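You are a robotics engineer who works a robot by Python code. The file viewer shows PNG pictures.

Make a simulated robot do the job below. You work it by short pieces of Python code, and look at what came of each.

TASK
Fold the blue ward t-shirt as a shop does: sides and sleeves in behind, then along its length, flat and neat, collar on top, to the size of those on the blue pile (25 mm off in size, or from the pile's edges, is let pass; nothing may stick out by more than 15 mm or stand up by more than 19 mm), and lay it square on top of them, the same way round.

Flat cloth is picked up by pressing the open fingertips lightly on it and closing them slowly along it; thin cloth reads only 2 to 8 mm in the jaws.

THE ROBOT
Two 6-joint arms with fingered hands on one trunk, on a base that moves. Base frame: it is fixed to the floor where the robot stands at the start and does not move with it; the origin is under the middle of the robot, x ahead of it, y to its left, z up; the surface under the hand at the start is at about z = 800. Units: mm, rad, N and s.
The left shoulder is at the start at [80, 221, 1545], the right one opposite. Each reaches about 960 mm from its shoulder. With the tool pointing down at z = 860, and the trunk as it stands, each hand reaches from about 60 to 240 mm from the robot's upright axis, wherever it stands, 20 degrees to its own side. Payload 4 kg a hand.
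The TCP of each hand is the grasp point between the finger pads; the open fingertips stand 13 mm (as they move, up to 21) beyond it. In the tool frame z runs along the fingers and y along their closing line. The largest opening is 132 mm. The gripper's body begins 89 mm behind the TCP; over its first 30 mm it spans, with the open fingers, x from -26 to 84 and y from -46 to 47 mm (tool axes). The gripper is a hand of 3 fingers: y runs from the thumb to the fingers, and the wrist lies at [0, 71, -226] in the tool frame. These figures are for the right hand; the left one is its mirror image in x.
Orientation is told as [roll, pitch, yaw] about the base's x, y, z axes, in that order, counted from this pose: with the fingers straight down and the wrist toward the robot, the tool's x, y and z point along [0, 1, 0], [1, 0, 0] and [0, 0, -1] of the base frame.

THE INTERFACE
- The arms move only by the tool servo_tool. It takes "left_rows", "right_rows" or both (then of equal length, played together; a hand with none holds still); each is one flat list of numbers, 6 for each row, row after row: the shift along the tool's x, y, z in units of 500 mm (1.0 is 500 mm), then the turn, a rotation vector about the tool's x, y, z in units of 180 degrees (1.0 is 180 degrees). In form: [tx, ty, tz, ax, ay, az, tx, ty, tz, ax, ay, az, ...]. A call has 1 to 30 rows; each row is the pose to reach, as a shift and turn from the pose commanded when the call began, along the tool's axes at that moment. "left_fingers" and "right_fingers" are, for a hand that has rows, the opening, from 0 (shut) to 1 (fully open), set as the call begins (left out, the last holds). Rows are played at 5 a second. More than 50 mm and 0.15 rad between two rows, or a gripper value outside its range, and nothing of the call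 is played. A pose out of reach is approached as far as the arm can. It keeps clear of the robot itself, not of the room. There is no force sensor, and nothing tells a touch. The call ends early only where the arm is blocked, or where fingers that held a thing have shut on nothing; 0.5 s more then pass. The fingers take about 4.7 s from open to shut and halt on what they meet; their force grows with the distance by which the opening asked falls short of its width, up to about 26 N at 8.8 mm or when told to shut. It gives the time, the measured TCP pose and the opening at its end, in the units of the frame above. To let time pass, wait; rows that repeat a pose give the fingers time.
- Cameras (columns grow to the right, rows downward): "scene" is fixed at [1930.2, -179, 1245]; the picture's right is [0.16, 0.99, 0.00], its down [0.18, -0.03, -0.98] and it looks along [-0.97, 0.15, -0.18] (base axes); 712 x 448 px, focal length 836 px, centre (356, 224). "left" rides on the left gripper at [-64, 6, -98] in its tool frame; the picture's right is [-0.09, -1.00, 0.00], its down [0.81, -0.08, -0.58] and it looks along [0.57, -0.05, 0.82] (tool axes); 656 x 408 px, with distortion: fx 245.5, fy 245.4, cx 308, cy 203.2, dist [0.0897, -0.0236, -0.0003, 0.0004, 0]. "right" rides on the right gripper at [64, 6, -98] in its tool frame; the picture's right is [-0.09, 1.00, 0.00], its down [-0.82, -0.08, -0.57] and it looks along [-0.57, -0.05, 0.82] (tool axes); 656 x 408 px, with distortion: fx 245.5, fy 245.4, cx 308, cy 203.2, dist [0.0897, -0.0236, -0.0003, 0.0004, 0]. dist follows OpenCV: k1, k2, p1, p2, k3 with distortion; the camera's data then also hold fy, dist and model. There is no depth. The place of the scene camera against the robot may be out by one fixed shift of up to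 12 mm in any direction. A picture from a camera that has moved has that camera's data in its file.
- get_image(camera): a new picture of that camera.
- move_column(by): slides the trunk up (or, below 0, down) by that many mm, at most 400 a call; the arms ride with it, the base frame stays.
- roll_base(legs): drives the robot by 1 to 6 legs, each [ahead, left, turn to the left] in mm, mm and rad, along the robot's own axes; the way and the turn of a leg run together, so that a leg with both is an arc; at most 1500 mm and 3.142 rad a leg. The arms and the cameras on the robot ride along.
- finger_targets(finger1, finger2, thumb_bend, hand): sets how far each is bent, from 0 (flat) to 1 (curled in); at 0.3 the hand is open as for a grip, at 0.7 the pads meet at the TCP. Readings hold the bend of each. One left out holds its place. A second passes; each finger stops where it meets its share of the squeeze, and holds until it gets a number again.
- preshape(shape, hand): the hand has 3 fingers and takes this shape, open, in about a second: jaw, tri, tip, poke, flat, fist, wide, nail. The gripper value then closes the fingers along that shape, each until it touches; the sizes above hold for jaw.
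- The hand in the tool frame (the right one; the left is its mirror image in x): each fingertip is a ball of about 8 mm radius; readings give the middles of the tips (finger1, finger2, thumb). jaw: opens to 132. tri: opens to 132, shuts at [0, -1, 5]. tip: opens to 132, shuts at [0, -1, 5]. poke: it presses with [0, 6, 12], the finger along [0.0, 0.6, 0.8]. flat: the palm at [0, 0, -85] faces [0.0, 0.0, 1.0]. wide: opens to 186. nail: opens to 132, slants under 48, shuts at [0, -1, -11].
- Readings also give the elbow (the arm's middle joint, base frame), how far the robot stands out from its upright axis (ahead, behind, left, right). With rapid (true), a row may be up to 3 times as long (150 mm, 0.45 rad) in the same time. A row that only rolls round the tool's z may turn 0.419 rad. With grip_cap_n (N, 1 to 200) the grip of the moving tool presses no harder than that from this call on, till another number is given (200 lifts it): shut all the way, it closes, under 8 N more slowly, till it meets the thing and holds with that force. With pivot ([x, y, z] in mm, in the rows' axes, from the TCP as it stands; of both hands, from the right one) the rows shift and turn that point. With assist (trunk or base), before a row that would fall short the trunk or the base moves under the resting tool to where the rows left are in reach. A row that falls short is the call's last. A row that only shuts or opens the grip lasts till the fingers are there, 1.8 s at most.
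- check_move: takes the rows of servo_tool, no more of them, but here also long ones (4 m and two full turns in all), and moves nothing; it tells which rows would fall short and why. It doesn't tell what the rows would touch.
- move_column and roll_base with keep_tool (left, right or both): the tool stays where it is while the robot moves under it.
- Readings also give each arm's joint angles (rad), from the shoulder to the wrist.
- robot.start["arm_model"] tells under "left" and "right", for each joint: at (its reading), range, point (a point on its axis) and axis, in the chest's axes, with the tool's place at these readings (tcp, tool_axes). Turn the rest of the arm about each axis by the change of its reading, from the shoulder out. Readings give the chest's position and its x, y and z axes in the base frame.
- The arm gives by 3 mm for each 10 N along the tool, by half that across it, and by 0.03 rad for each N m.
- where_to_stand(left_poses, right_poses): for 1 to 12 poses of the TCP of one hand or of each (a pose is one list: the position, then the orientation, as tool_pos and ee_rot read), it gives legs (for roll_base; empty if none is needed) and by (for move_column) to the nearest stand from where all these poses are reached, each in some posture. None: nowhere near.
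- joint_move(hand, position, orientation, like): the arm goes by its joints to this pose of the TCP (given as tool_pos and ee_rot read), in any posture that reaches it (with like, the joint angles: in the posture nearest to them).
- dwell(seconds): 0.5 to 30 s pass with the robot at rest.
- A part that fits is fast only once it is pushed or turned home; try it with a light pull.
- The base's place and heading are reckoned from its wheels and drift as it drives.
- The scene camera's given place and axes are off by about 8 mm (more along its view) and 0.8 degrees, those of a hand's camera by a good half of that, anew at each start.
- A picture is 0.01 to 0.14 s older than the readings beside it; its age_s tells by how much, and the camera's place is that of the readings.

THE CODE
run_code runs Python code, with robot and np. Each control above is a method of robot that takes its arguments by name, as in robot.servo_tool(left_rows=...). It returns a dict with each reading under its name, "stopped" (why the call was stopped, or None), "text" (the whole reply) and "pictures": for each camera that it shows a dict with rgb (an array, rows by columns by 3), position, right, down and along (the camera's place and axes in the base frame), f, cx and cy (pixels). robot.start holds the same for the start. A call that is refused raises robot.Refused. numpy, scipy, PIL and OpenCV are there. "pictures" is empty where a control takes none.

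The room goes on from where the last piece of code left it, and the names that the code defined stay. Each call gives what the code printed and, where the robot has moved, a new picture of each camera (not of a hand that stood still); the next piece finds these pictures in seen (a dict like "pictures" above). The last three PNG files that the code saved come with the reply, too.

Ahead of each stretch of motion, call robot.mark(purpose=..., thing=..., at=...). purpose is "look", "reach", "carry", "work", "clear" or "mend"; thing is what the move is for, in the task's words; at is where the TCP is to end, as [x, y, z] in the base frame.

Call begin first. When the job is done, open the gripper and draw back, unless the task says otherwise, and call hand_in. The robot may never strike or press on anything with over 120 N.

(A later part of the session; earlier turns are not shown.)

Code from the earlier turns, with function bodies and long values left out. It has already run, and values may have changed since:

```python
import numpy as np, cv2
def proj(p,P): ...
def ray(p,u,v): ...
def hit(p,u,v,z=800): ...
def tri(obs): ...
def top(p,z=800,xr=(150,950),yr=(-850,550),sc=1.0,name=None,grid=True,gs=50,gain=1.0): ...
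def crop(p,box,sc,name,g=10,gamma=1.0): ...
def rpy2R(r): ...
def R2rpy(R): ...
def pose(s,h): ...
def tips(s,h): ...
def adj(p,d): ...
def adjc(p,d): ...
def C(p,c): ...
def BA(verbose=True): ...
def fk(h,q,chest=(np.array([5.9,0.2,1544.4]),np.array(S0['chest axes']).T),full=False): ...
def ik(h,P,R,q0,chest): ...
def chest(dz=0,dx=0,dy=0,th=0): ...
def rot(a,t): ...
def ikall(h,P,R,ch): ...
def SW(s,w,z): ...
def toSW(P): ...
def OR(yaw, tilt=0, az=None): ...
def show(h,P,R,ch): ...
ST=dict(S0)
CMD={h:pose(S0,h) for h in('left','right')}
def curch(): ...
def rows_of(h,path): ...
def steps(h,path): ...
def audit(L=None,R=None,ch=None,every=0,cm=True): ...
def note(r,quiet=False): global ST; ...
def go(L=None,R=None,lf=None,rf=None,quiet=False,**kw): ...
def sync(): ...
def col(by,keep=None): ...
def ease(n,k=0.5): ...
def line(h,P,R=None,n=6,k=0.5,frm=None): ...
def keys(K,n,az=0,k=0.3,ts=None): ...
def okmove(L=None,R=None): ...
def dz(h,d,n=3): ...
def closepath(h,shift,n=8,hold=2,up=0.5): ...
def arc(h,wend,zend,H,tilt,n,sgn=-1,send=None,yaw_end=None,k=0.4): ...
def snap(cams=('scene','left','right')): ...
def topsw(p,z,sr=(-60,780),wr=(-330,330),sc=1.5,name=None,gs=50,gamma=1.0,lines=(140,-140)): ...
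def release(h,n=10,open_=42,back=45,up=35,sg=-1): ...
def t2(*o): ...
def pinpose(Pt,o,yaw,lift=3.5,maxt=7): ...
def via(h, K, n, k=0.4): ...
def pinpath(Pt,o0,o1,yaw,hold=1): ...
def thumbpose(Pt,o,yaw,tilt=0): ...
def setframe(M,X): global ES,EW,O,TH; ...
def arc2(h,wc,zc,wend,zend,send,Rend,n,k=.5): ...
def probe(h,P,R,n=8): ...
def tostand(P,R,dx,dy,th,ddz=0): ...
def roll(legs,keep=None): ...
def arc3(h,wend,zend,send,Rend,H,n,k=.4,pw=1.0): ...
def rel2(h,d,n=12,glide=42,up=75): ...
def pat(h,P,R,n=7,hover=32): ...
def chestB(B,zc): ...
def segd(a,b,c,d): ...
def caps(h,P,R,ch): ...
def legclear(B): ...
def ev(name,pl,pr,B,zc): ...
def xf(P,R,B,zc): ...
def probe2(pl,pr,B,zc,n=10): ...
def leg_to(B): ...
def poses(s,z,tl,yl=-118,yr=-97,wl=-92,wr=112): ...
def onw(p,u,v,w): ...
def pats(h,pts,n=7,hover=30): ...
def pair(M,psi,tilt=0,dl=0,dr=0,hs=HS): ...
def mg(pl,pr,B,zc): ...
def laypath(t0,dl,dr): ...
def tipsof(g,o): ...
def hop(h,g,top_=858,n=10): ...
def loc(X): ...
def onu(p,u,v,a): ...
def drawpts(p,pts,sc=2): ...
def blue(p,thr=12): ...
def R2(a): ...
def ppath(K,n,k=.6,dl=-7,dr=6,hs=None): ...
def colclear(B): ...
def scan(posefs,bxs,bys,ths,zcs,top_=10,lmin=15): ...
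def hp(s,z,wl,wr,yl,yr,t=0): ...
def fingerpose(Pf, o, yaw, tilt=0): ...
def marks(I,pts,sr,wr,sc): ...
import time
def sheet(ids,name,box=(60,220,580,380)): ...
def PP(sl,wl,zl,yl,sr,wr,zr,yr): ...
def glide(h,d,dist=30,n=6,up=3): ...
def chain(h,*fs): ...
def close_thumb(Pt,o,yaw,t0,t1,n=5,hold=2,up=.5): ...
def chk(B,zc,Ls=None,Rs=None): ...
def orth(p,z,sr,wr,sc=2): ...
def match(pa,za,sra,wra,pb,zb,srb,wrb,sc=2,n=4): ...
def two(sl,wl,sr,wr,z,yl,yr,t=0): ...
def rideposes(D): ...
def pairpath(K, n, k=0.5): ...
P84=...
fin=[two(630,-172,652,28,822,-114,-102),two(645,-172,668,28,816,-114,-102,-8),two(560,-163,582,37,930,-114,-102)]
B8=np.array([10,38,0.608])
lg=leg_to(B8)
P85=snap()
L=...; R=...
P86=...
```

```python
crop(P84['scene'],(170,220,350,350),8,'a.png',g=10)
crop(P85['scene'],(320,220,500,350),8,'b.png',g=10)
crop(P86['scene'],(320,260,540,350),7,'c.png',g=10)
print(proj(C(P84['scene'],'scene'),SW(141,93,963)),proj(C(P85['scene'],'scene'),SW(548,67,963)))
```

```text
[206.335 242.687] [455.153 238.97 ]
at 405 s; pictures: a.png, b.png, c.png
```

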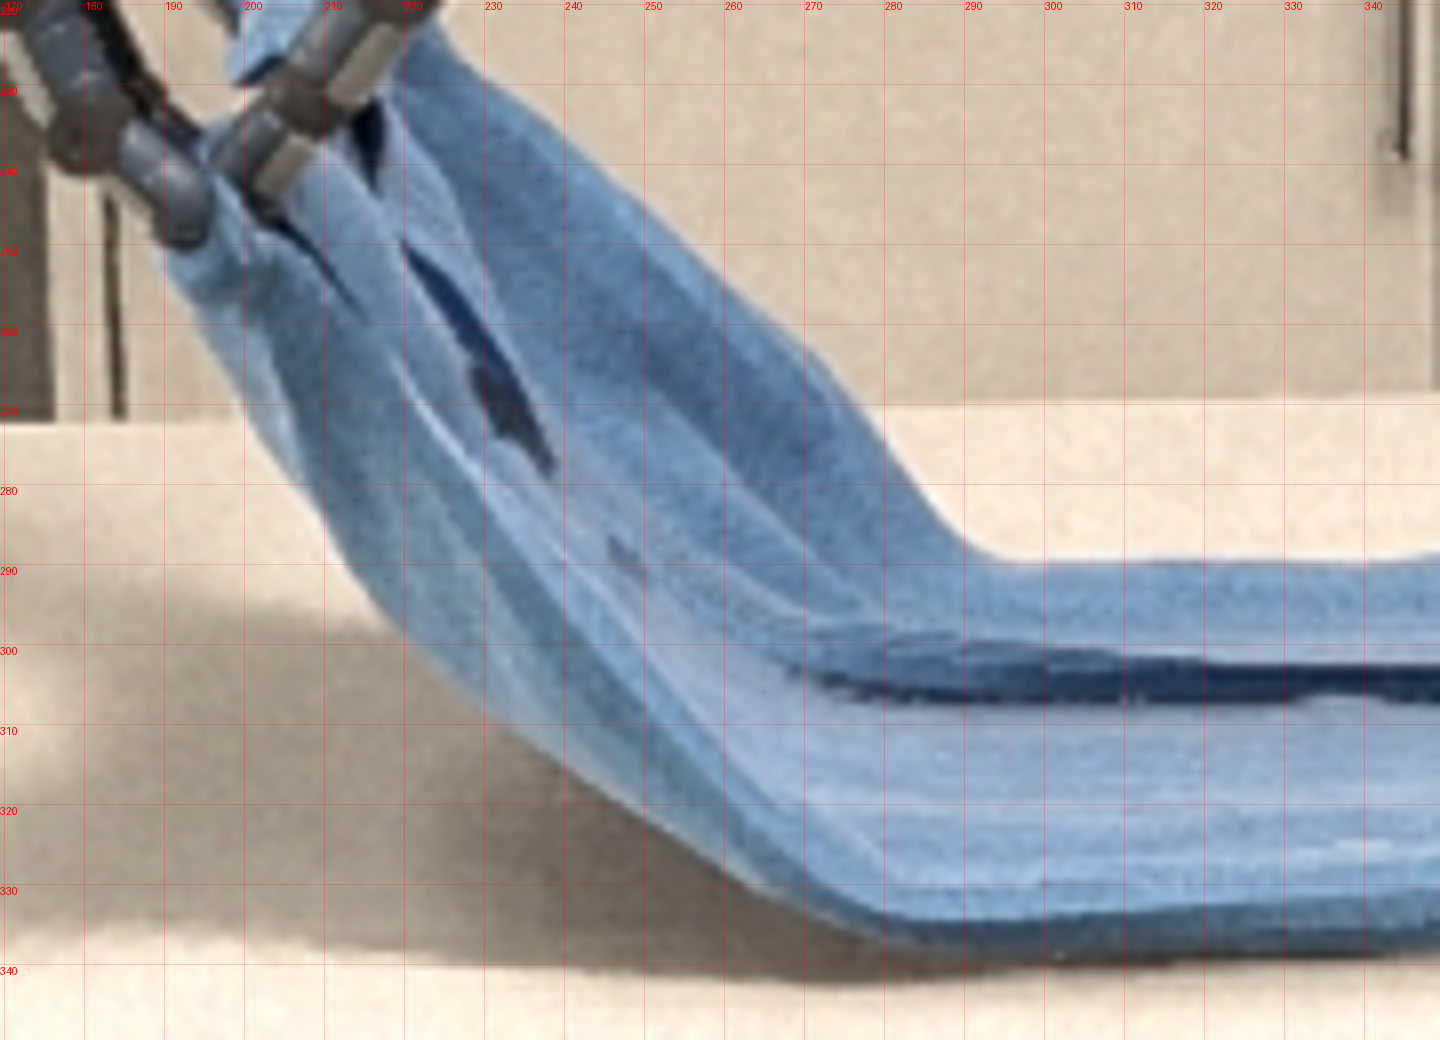

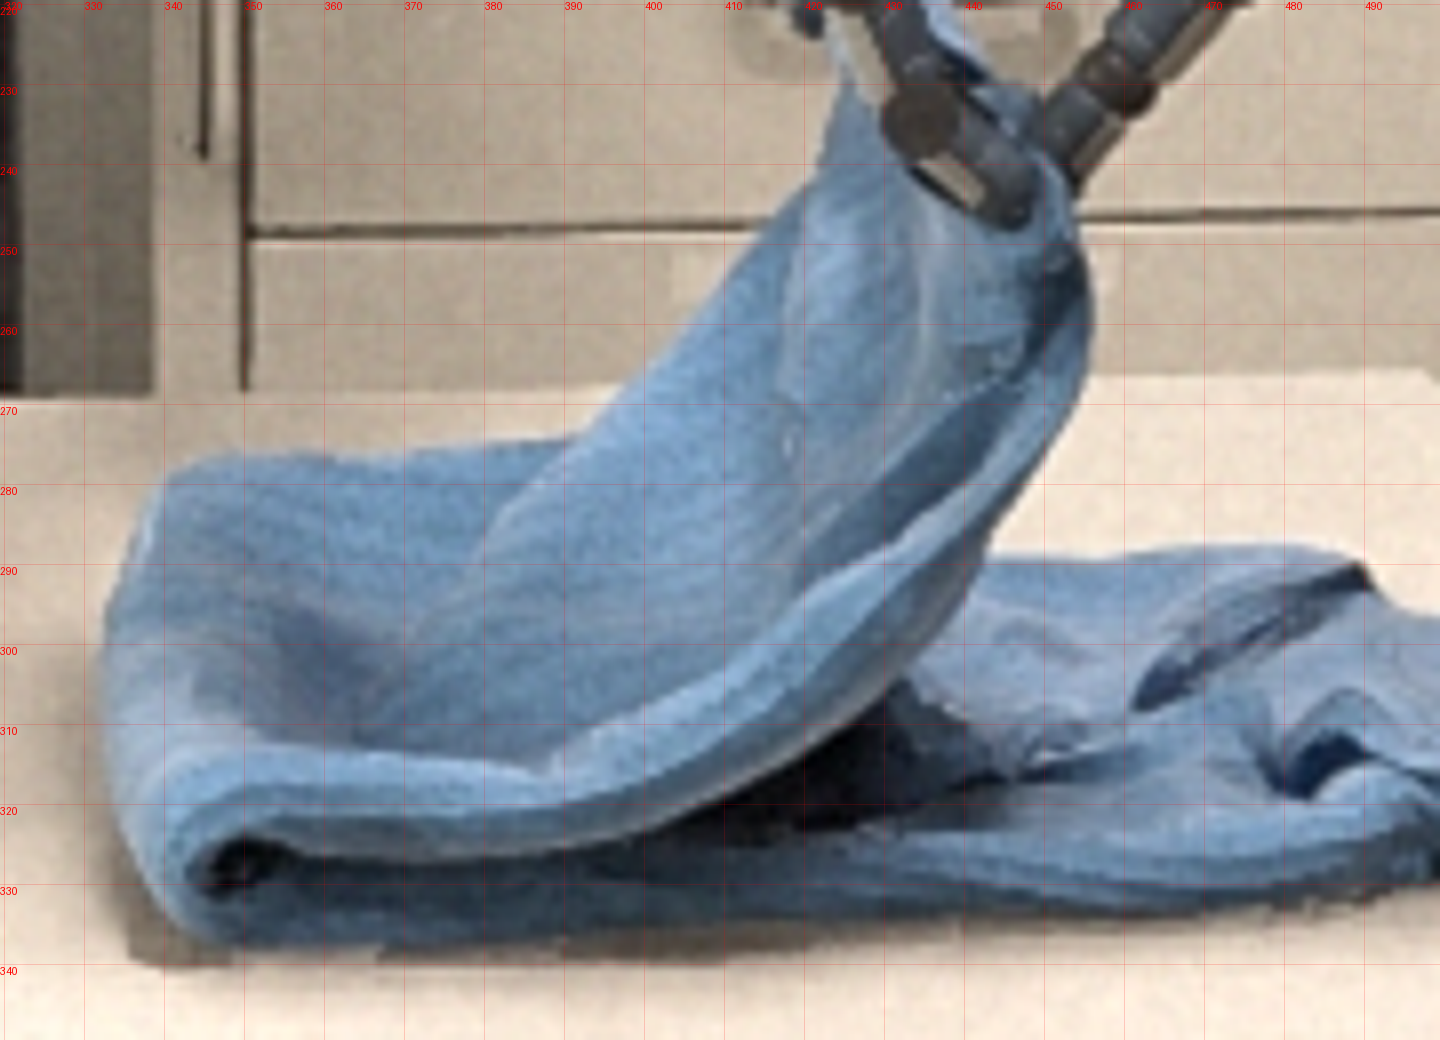

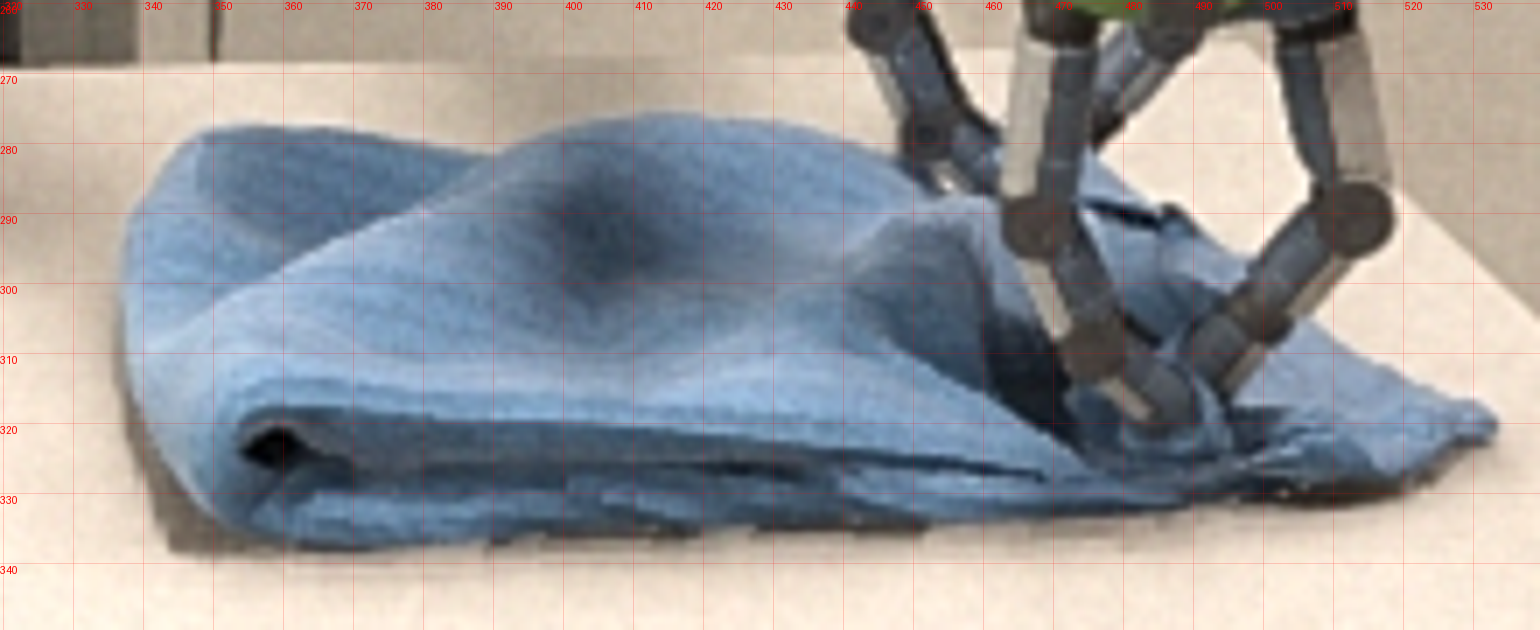

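```python
for h in('left','right'):
    t=tips(ST,h);print(h,[np.round([*toSW(x),x[2]],1).tolist() for x in t])
def openpath(h,Pf1,o,yaw0,yaw1,tilt,n=12,nd=4):
    t=tips(ST,h);Pf0=(t[0]+t[1])/2+(CMD[h][0]-pose(ST,h)[0]);out=[]
    for i in range(1,n+1):
        f=i/n;P=Pf0+(np.array(Pf1)-Pf0)*f;P[2]=Pf0[2]+1.0*min(1,3*f)
        out.append(fingerpose(P,o*f-7*(1-f),yaw0+(yaw1-yaw0)*f,-1.5*(1-f)))
    for f in ease(nd,.8):
        P=np.array(Pf1,float);P[2]=Pf0[2]+1+(Pf1[2]-Pf0[2]-1)*f
        out.append(fingerpose(P,o,yaw1,tilt*f))
    return out
PfL=SW(607,-173,816.5);PfR=SW(622,27,819)
oL,oR=68,58
L=openpath('left',PfL,oL,-112,-100,5.0);R=openpath('right',PfR,oR,-102,-101,7.5)
print(tipsof(L[-1],oL),tipsof(R[-1],oR))
audit(L,R,cm=False)
print(mg(L[-1],R[-1],np.array(ST['robot x, y, heading']),1550),mg(fingerpose(PfL,23,-100,11),fingerpose(PfR,23,-101,14),np.array(ST['robot x, y, heading']),1550))
print(okmove(L,R))
```

```text
left [[600.2, -186.6, 826.2], [595.5, -162.5, 826.8], [612.1, -170.4, 828.5]]
right [[616.1, 38.9, 826.7], [618.4, 15.0, 825.6], [628.0, 28.9, 828.6]]
[([606.7, -161.0], np.float64(808.5)), ([607.3, -185.0], np.float64(808.5)), ([691.7, -171.0], np.float64(802.1))] [([621.5, 39.0], np.float64(811.0)), ([622.5, 15.0], np.float64(811.0)), ([696.4, 30.0], np.float64(802.2))]
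left 16 step 4.2 0.030 min margin 0.77 at 11 max dq 0.03
right 16 step 3.7 0.043 min margin -9.00 at 14 max dq 0.18
(-9, -9, -99) (-9, -9, -99)
right hand would fall short: row 15, 16 (row 15: the arm is stretched; short by 3.0 mm and 0.035 rad; the last pose is in reach with the trunk moved by -100.0 mm; with assist the robot looks for a place from which the rows are in reach)
left fingertips at the last pose, as now bent (base frame): [[397.0, 324.0, 813.0], [421.0, 321.0, 814.0], [411.0, 337.0, 815.0]]
right fingertips at the last pose, as now bent (base frame): [[620.0, 299.0, 816.0], [596.0, 305.0, 815.0], [610.0, 313.0, 816.0]]
False
at 408 s; pictures: scene
```

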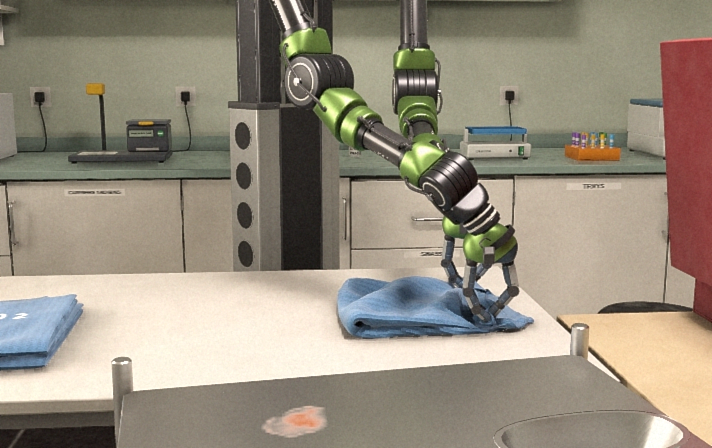

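```python
Bn=np.array(ST['robot x, y, heading'])
for zc in(1510,1490,1470):
    print(zc,np.round(mg(L[-1],R[-1],Bn,zc),2),np.round(mg(fingerpose(PfL,23,-100,11),fingerpose(PfR,23,-101,14),Bn,zc),2),np.round(mg(fingerpose(PfL,0,-100,11),fingerpose(PfR,0,-101,14),Bn,zc),2))
```

```text
1510 [ 0.71  0.61 44.78] [ 0.69  0.55 43.28] [ 0.67  0.63 39.42]
1490 [ 0.66  0.67 40.92] [ 0.64  0.6  38.87] [ 0.62  0.6  35.93]
1470 [ 0.61  0.63 38.43] [ 0.58  0.57 36.13] [ 0.56  0.57 33.65]
at 408 s; pictures: none, as the robot has not moved
```

```python
robot.mark(purpose='reach',thing='blue t-shirt shoulder corners with the hem',at=R[-1][0].tolist())
r=col(-45,'both')
L=openpath('left',PfL,oL,-112,-100,5.0);R=openpath('right',PfR,oR,-102,-101,7.5)
audit(L,R,cm=False)
if okmove(L,R):
    r=go(L,R,lf=oL,rf=oR)
    P87=snap()
    for h in('left','right'):
        t=tips(ST,h);print(h,[np.round([*toSW(x),x[2]-8],1).tolist() for x in t])
    crop(P87['scene'],(320,250,560,350),6,'a.png',g=0)
    crop(P87['left'],(150,60,520,330),4,'b.png',g=0,gamma=.7)
    crop(P87['right'],(130,60,500,330),4,'c.png',g=0,gamma=1.1)
```

```text
t 409.1 stopped None chest [24.9, 30.2, 1505.1] base [23.4, 26.8, 0.608]
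  left [401.1 282.2 832. ] err [0. 0. 0.] [0. 0. 0.] w 0.9 tips [[5.1, 5.7], [4.2, 5.1], [-10.2, 3.4]] low [818.3 818.9 820.6]
  right [603.2 270.6 831.6] err [0. 0. 0.] [0. 0. 0.] w 0.0 tips [[4.6, 5.0], [3.8, 6.1], [-6.7, 3.1]] low [818.6 817.5 820.5]
left 16 step 4.8 0.028 min margin 0.65 at 11 max dq 0.03
right 16 step 4.2 0.043 min margin 0.65 at 15 max dq 0.08
t 413.5 stopped None chest [24.7, 30.9, 1505.3] base [23.4, 26.8, 0.608]
  left [410.  327.5 818.5] err [ 0.2 -0.5  0.5] [-0.006  0.001 -0.004] w 68.5 tips [[41.8, 5.1], [43.2, 4.5], [-44.2, 4.6]] low [809.3 810.  801.8]
  right [609.4 307.7 819.4] err [-0.2  0.   0.1] [-0.002 -0.002  0.005] w 58.2 tips [[36.6, 5.0], [37.0, 4.6], [-38.3, 4.1]] low [811.3 811.7 802.3]
left [[607.0, -184.8, 809.3], [605.1, -161.3, 810.0], [692.4, -170.2, 801.8]]
right [[622.0, 38.9, 811.3], [622.5, 15.4, 811.7], [696.7, 29.6, 802.3]]
at 415 s; pictures: scene, right, left, a.png, b.png, c.png
```

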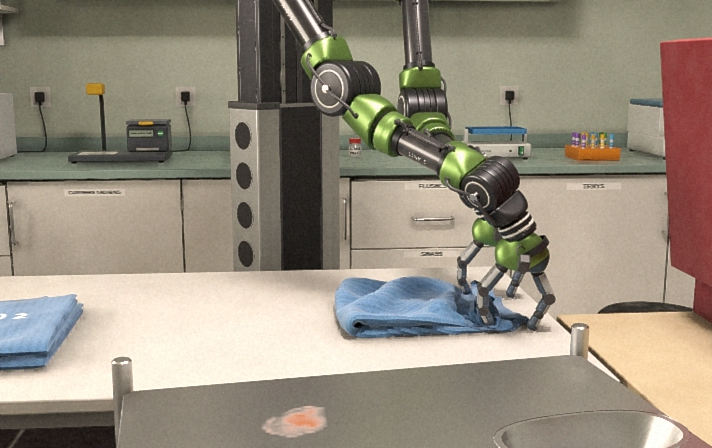

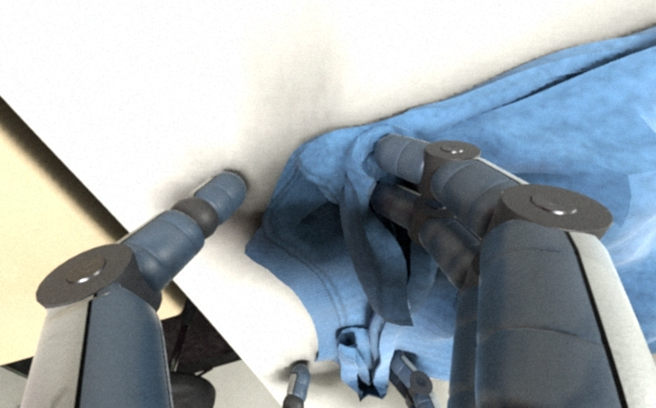

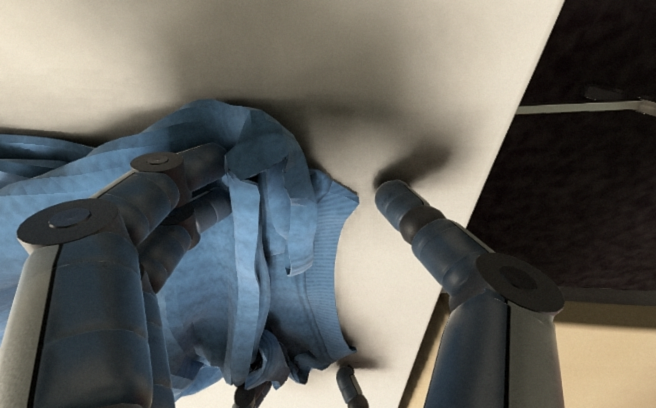

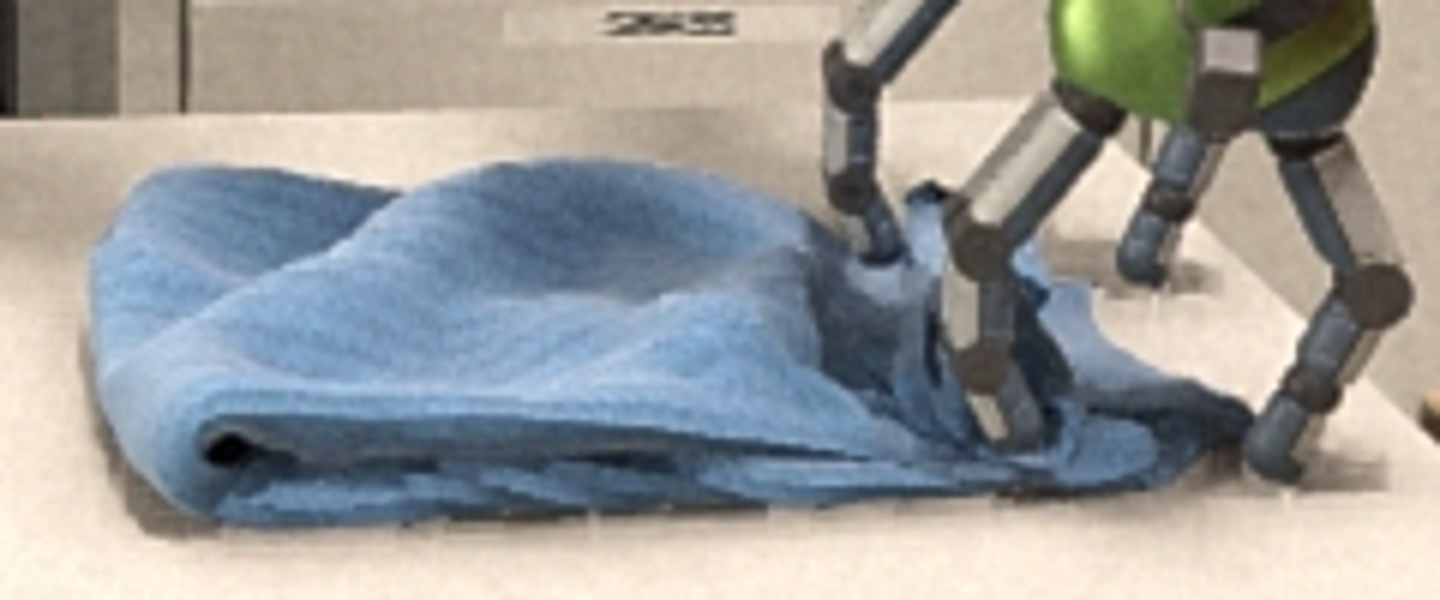

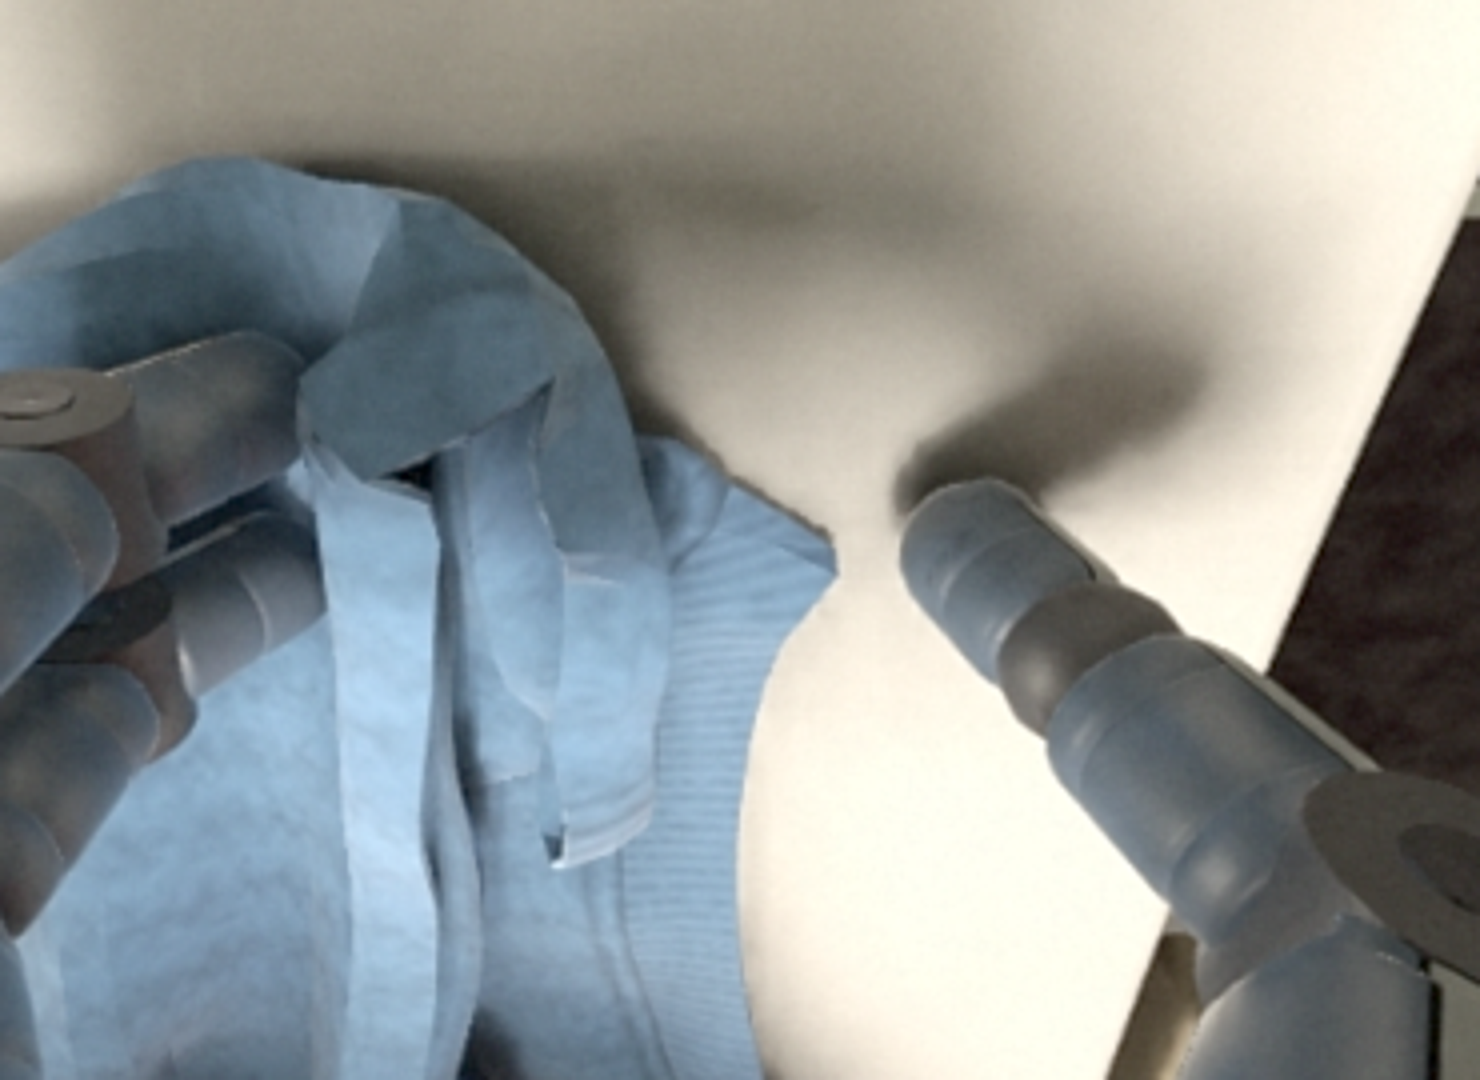

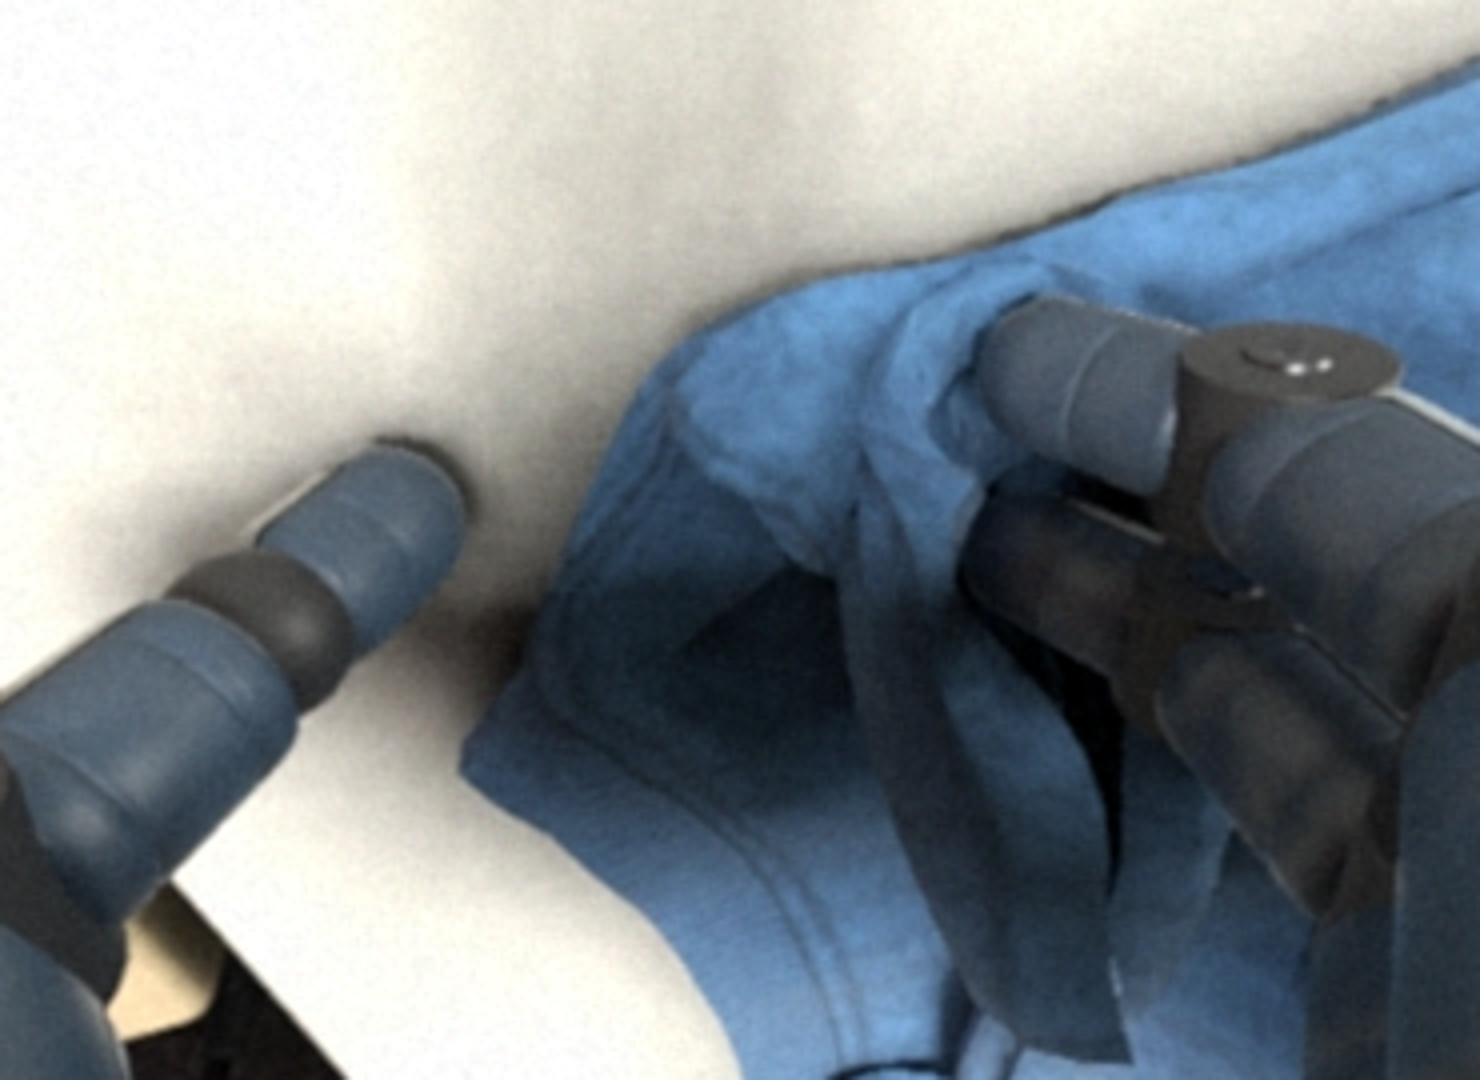

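```python
def closeF(Pf,o,yaw,N,rate=5.7,oend=5,zt=809.4):
    out=[]
    for i in range(1,N+1):
        oi=max(oend,o-rate*i);span=max(oi+17,42)
        tl=np.degrees(np.arcsin((Pf[2]-zt+1)/span))
        out.append(fingerpose(Pf+[0,0,1.0*(oi<15)],oi,yaw,tl))
    return out
L=closeF(SW(607,-173,816),oL,-100,13);R=closeF(SW(622,27,818),oR,-101,13)
audit(L,R,cm=False)
if okmove(L,R):
    r=go(L,R,lf=0,rf=0)
    P88=snap()
    crop(P88['scene'],(320,250,560,350),6,'a.png',g=0)
    crop(P88['left'],(150,60,520,330),4,'b.png',g=0,gamma=.7)
    crop(P88['right'],(130,60,500,330),4,'c.png',g=0,gamma=1.0)
```

```text
left 13 step 3.2 0.019 min margin 0.66 at 11 max dq 0.02
right 13 step 3.2 0.023 min margin 0.62 at 5 max dq 0.03
t 418.1 stopped None chest [24.4, 30.1, 1505.3] base [23.3, 26.7, 0.608]
  left [404.7 297.  821.5] err [ 0.3 -0.5  1.3] [-0.     0.    -0.004] w 1.0 tips [[5.6, 6.8], [11.6, 6.4], [-16.0, 5.9]] low [807.8 809.3 804.8]
  right [604.6 281.8 821.8] err [-0.  -0.4  0.1] [-0.001  0.002  0.003] w 2.6 tips [[3.9, 5.1], [8.4, 4.3], [-11.9, 4.3]] low [809.7 811.6 806.9]
at 419 s; pictures: scene, right, left, a.png, b.png, c.png
```

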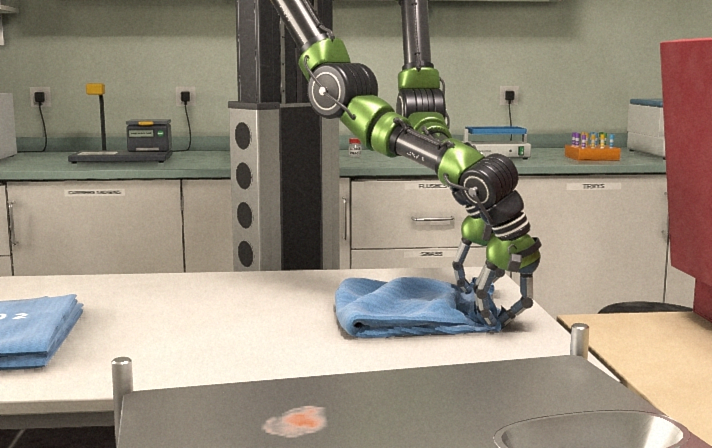

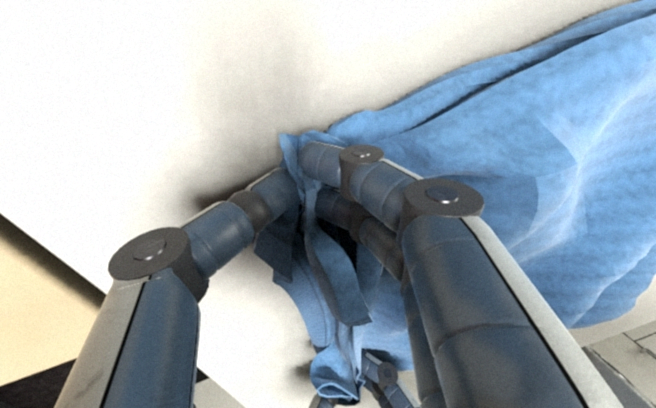

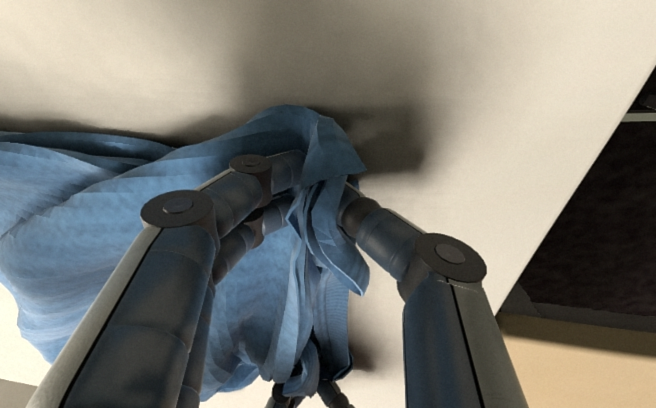

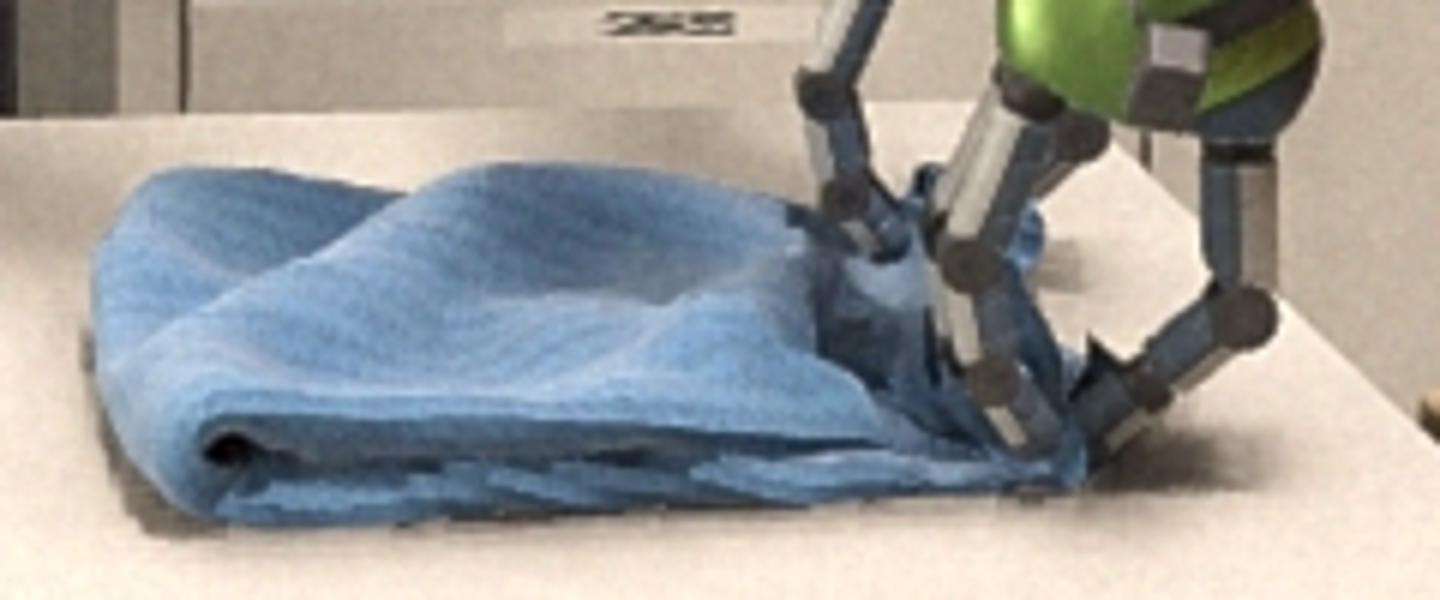

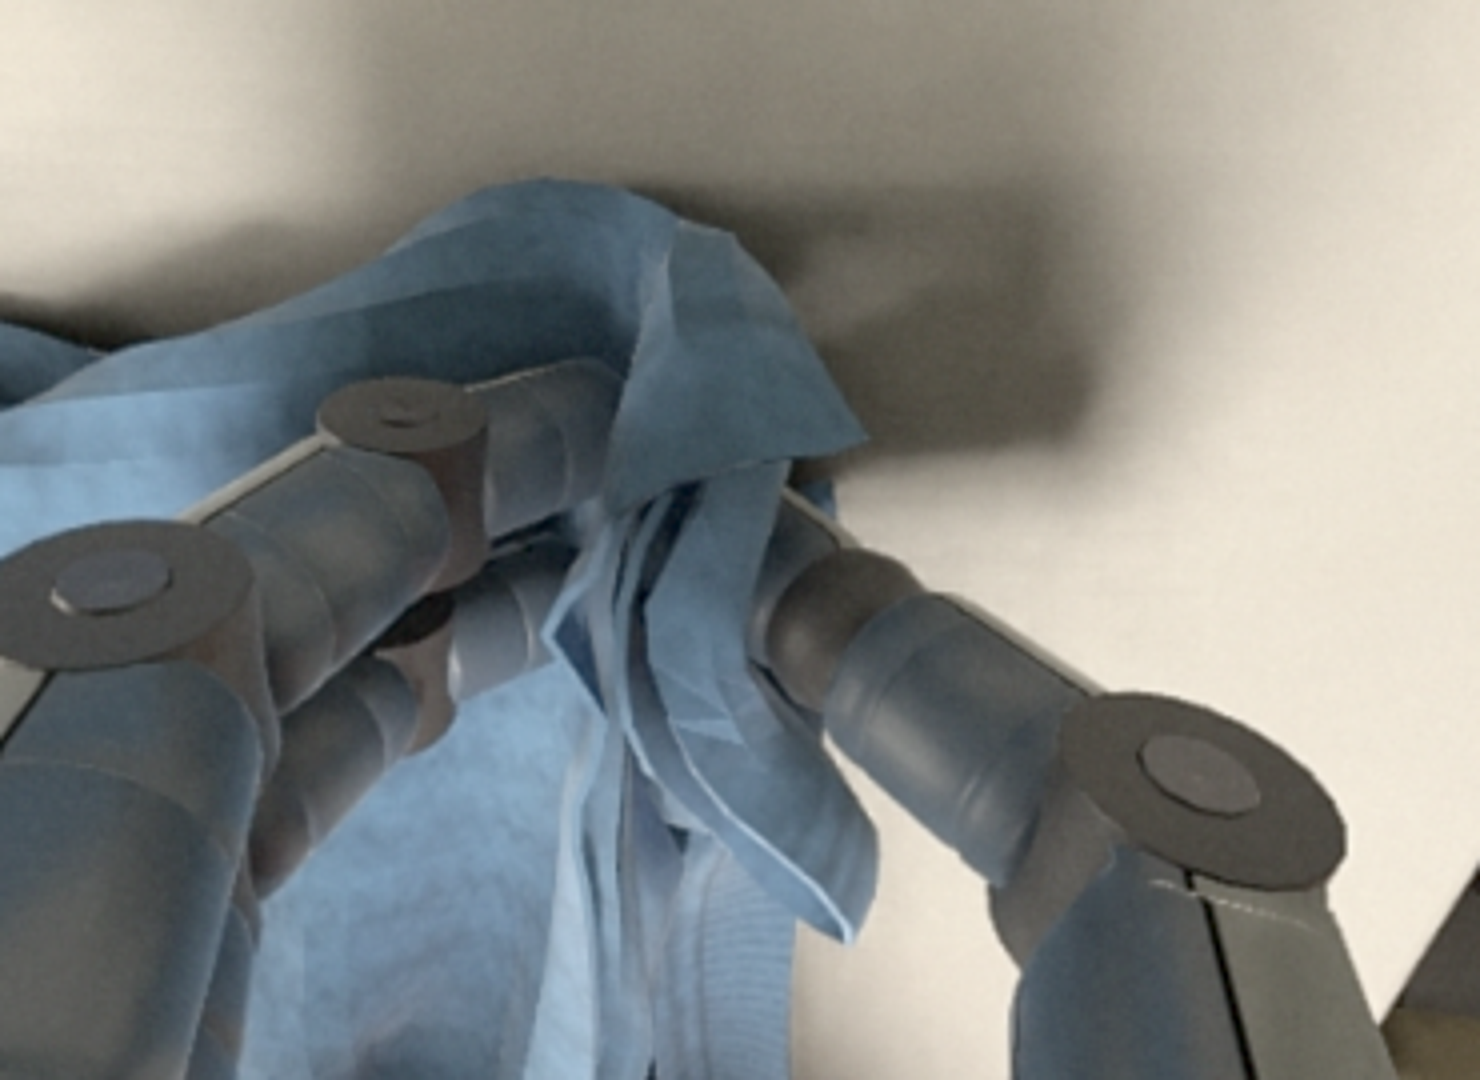

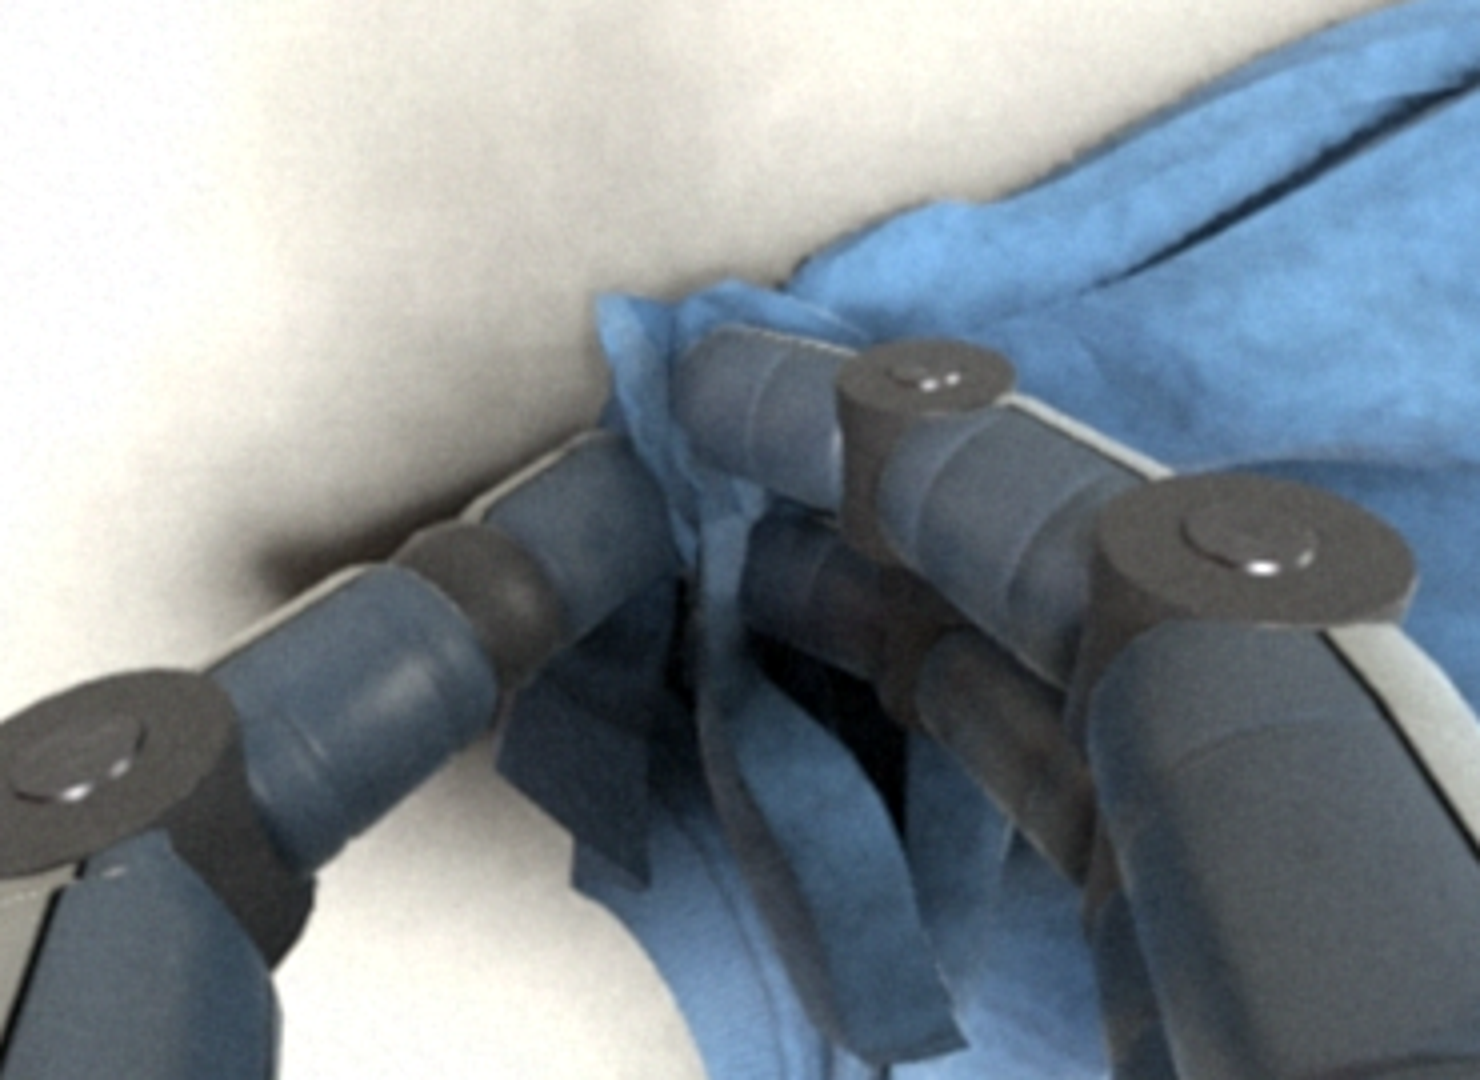

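```python
HS=float(np.linalg.norm((CMD['right'][0]-CMD['left'][0])[:2])/2);print(HS)
def pr(M,psi,t,dl=0,dr=0,hs=None): 
    hs=hs or HS;u=np.array([np.cos(np.radians(psi+90)),np.sin(np.radians(psi+90)),0]);M=np.array(M,float)
    return (M-hs*u,OR(psi+dl,t,psi+180)),(M+hs*u,OR(psi+dr,t,psi+180))
def lay(t0,t1,dl,dr): return [pr((700,-578,1160),-178,t0,dl,dr),pr((690,-578,1090),-178,t0,dl,dr),pr((590,-581,1010),-178,(t0+t1)/2,dl,dr),pr((470,-585,930),-178,t1,dl,dr),pr((412,-587,862),-178,t1,dl,dr),pr((340,-589,870),-178,t1,dl,dr)]
t0=time.time()
for tt in [(25,35,0,5),(35,40,5,10)]:
    print(tt);scan(lay(*tt),[-40,0,40,80],[-420,-360,-300,-240],[-40,-30,-20,-10],[1480,1530,1585],top_=6)
print(time.time()-t0)
```

```text
100.38687094996754
(25, 35, 0, 5)
(0.54, -40, -300, -30, 1585, [0.67, 0.83, 1.05, 0.84, 0.73, 0.55], [0.55, 0.54, 0.95, 1.09, 0.9, 1.06], [71.0, 71.0, 72.0, 72.0, 72.0, 63.0], 71.0)
(0.51, -40, -240, -30, 1530, [0.67, 0.82, 0.92, 0.76, 0.68, 0.51], [0.58, 0.63, 0.94, 1.22, 1.09, 1.08], [71.0, 71.0, 71.0, 61.0, 56.0, 38.0], 122.0)
(0.5, -40, -240, -20, 1530, [0.74, 0.89, 0.96, 0.8, 0.73, 0.58], [0.5, 0.63, 0.88, 1.18, 1.15, 1.0], [71.0, 71.0, 71.0, 55.0, 48.0, 26.0], 118.0)
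(0.49, 0, -240, -30, 1585, [0.78, 0.95, 0.92, 0.71, 0.61, 0.49], [0.62, 0.75, 1.04, 1.11, 0.9, 1.09], [71.0, 71.0, 71.0, 58.0, 57.0, 38.0], 105.0)
(0.47, -40, -240, -30, 1480, [0.58, 0.71, 0.86, 0.72, 0.64, 0.47], [0.48, 0.61, 0.75, 1.13, 1.19, 1.03], [71.0, 71.0, 71.0, 60.0, 52.0, 33.0], 122.0)
(0.46, 0, -240, -20, 1530, [0.73, 0.87, 0.89, 0.72, 0.65, 0.49], [0.46, 0.58, 0.86, 1.08, 1.06, 0.94], [71.0, 71.0, 68.0, 47.0, 38.0, 11.0], 107.0)
(35, 40, 5, 10)
(0.55, -40, -300, -10, 1530, [0.92, 1.09, 1.0, 0.81, 0.71, 0.55], [0.59, 0.76, 1.07, 1.03, 0.98, 0.84], [71.0, 71.0, 71.0, 60.0, 52.0, 27.0], 69.0)
(0.52, -40, -300, -20, 1585, [0.99, 1.11, 1.0, 0.78, 0.52, 0.52], [0.78, 0.96, 1.13, 1.13, 0.94, 0.99], [71.0, 71.0, 72.0, 70.0, 69.0, 53.0], 64.0)
(0.49, -40, -300, -10, 1480, [0.8, 0.96, 0.96, 0.79, 0.69, 0.53], [0.49, 0.62, 0.89, 0.86, 0.92, 0.79], [71.0, 71.0, 71.0, 58.0, 47.0, 18.0], 69.0)
(0.48, -40, -240, -20, 1530, [0.94, 1.01, 0.91, 0.72, 0.63, 0.48], [0.77, 0.98, 1.23, 1.2, 1.14, 0.99], [71.0, 71.0, 68.0, 52.0, 46.0, 24.0], 118.0)
(0.48, -40, -300, -20, 1530, [0.85, 1.03, 0.97, 0.76, 0.65, 0.48], [0.62, 0.81, 1.1, 1.11, 1.06, 0.9], [71.0, 71.0, 72.0, 67.0, 62.0, 43.0], 64.0)
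(0.45, -40, -240, -20, 1480, [0.85, 0.95, 0.87, 0.7, 0.61, 0.45], [0.65, 0.81, 1.02, 1.04, 1.1, 0.96], [71.0, 71.0, 69.0, 51.0, 40.0, 15.0], 118.0)
2.0373997688293457
at 419 s; pictures: none, as the robot has not moved
```

```python
K1=[pr((504,283,855),-95,-5,-5,-6,HS+.5),pr((504,266,905),-96,3,-4,-4,HS+1)]
K2=[pr((510,230,995),-101,16,-2,0,HS+1),pr((520,190,1090),-108,28,0,5,HS+1)]
Bn=np.array(ST['robot x, y, heading'])
for p in K1+K2: print(np.round(mg(*p,Bn,1505),2))
L,R=pairpath(K1,7,k=.7)
audit(L,R,cm=False)
if okmove(L,R):
    robot.mark(purpose='carry',thing='folded blue t-shirt onto the blue pile',at=[412,-687,862])
    r=go(L,R)
    P89=snap()
    crop(P89['scene'],(320,200,560,350),6,'a.png',g=0)
    crop(P89['left'],(100,30,556,380),3,'b.png',g=0,gamma=.7)
    crop(P89['right'],(100,30,556,380),3,'c.png',g=0,gamma=1.0)
```

```text
[ 0.56  0.67 34.48]
[ 0.4   0.73 26.45]
[ 0.22  0.78 22.83]
[ 0.17  0.53 30.17]
left 7 step 16.7 0.044 min margin 0.40 at 6 max dq 0.06
right 7 step 16.8 0.064 min margin 0.64 at 0 max dq 0.14
t 420.5 stopped None chest [25.3, 30.2, 1505.2] base [23.4, 26.8, 0.608]
  left [402.6 276.2 903.4] err [-0.6 -0.4 -1.6] [-0.002 -0.001 -0.004] w 3.1 tips [[6.1, 5.8], [7.8, 3.7], [-13.7, 4.2]] low [889.3 891.3 891.9]
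  right [604.5 254.9 903.8] err [-0.3 -0.5 -1.2] [-0.003  0.002  0.003] w 3.0 tips [[3.9, 5.1], [8.4, 4.3], [-12.1, 3.1]] low [890.5 891.2 893.3]
at 421 s; pictures: scene, right, left, a.png, b.png, c.png
```

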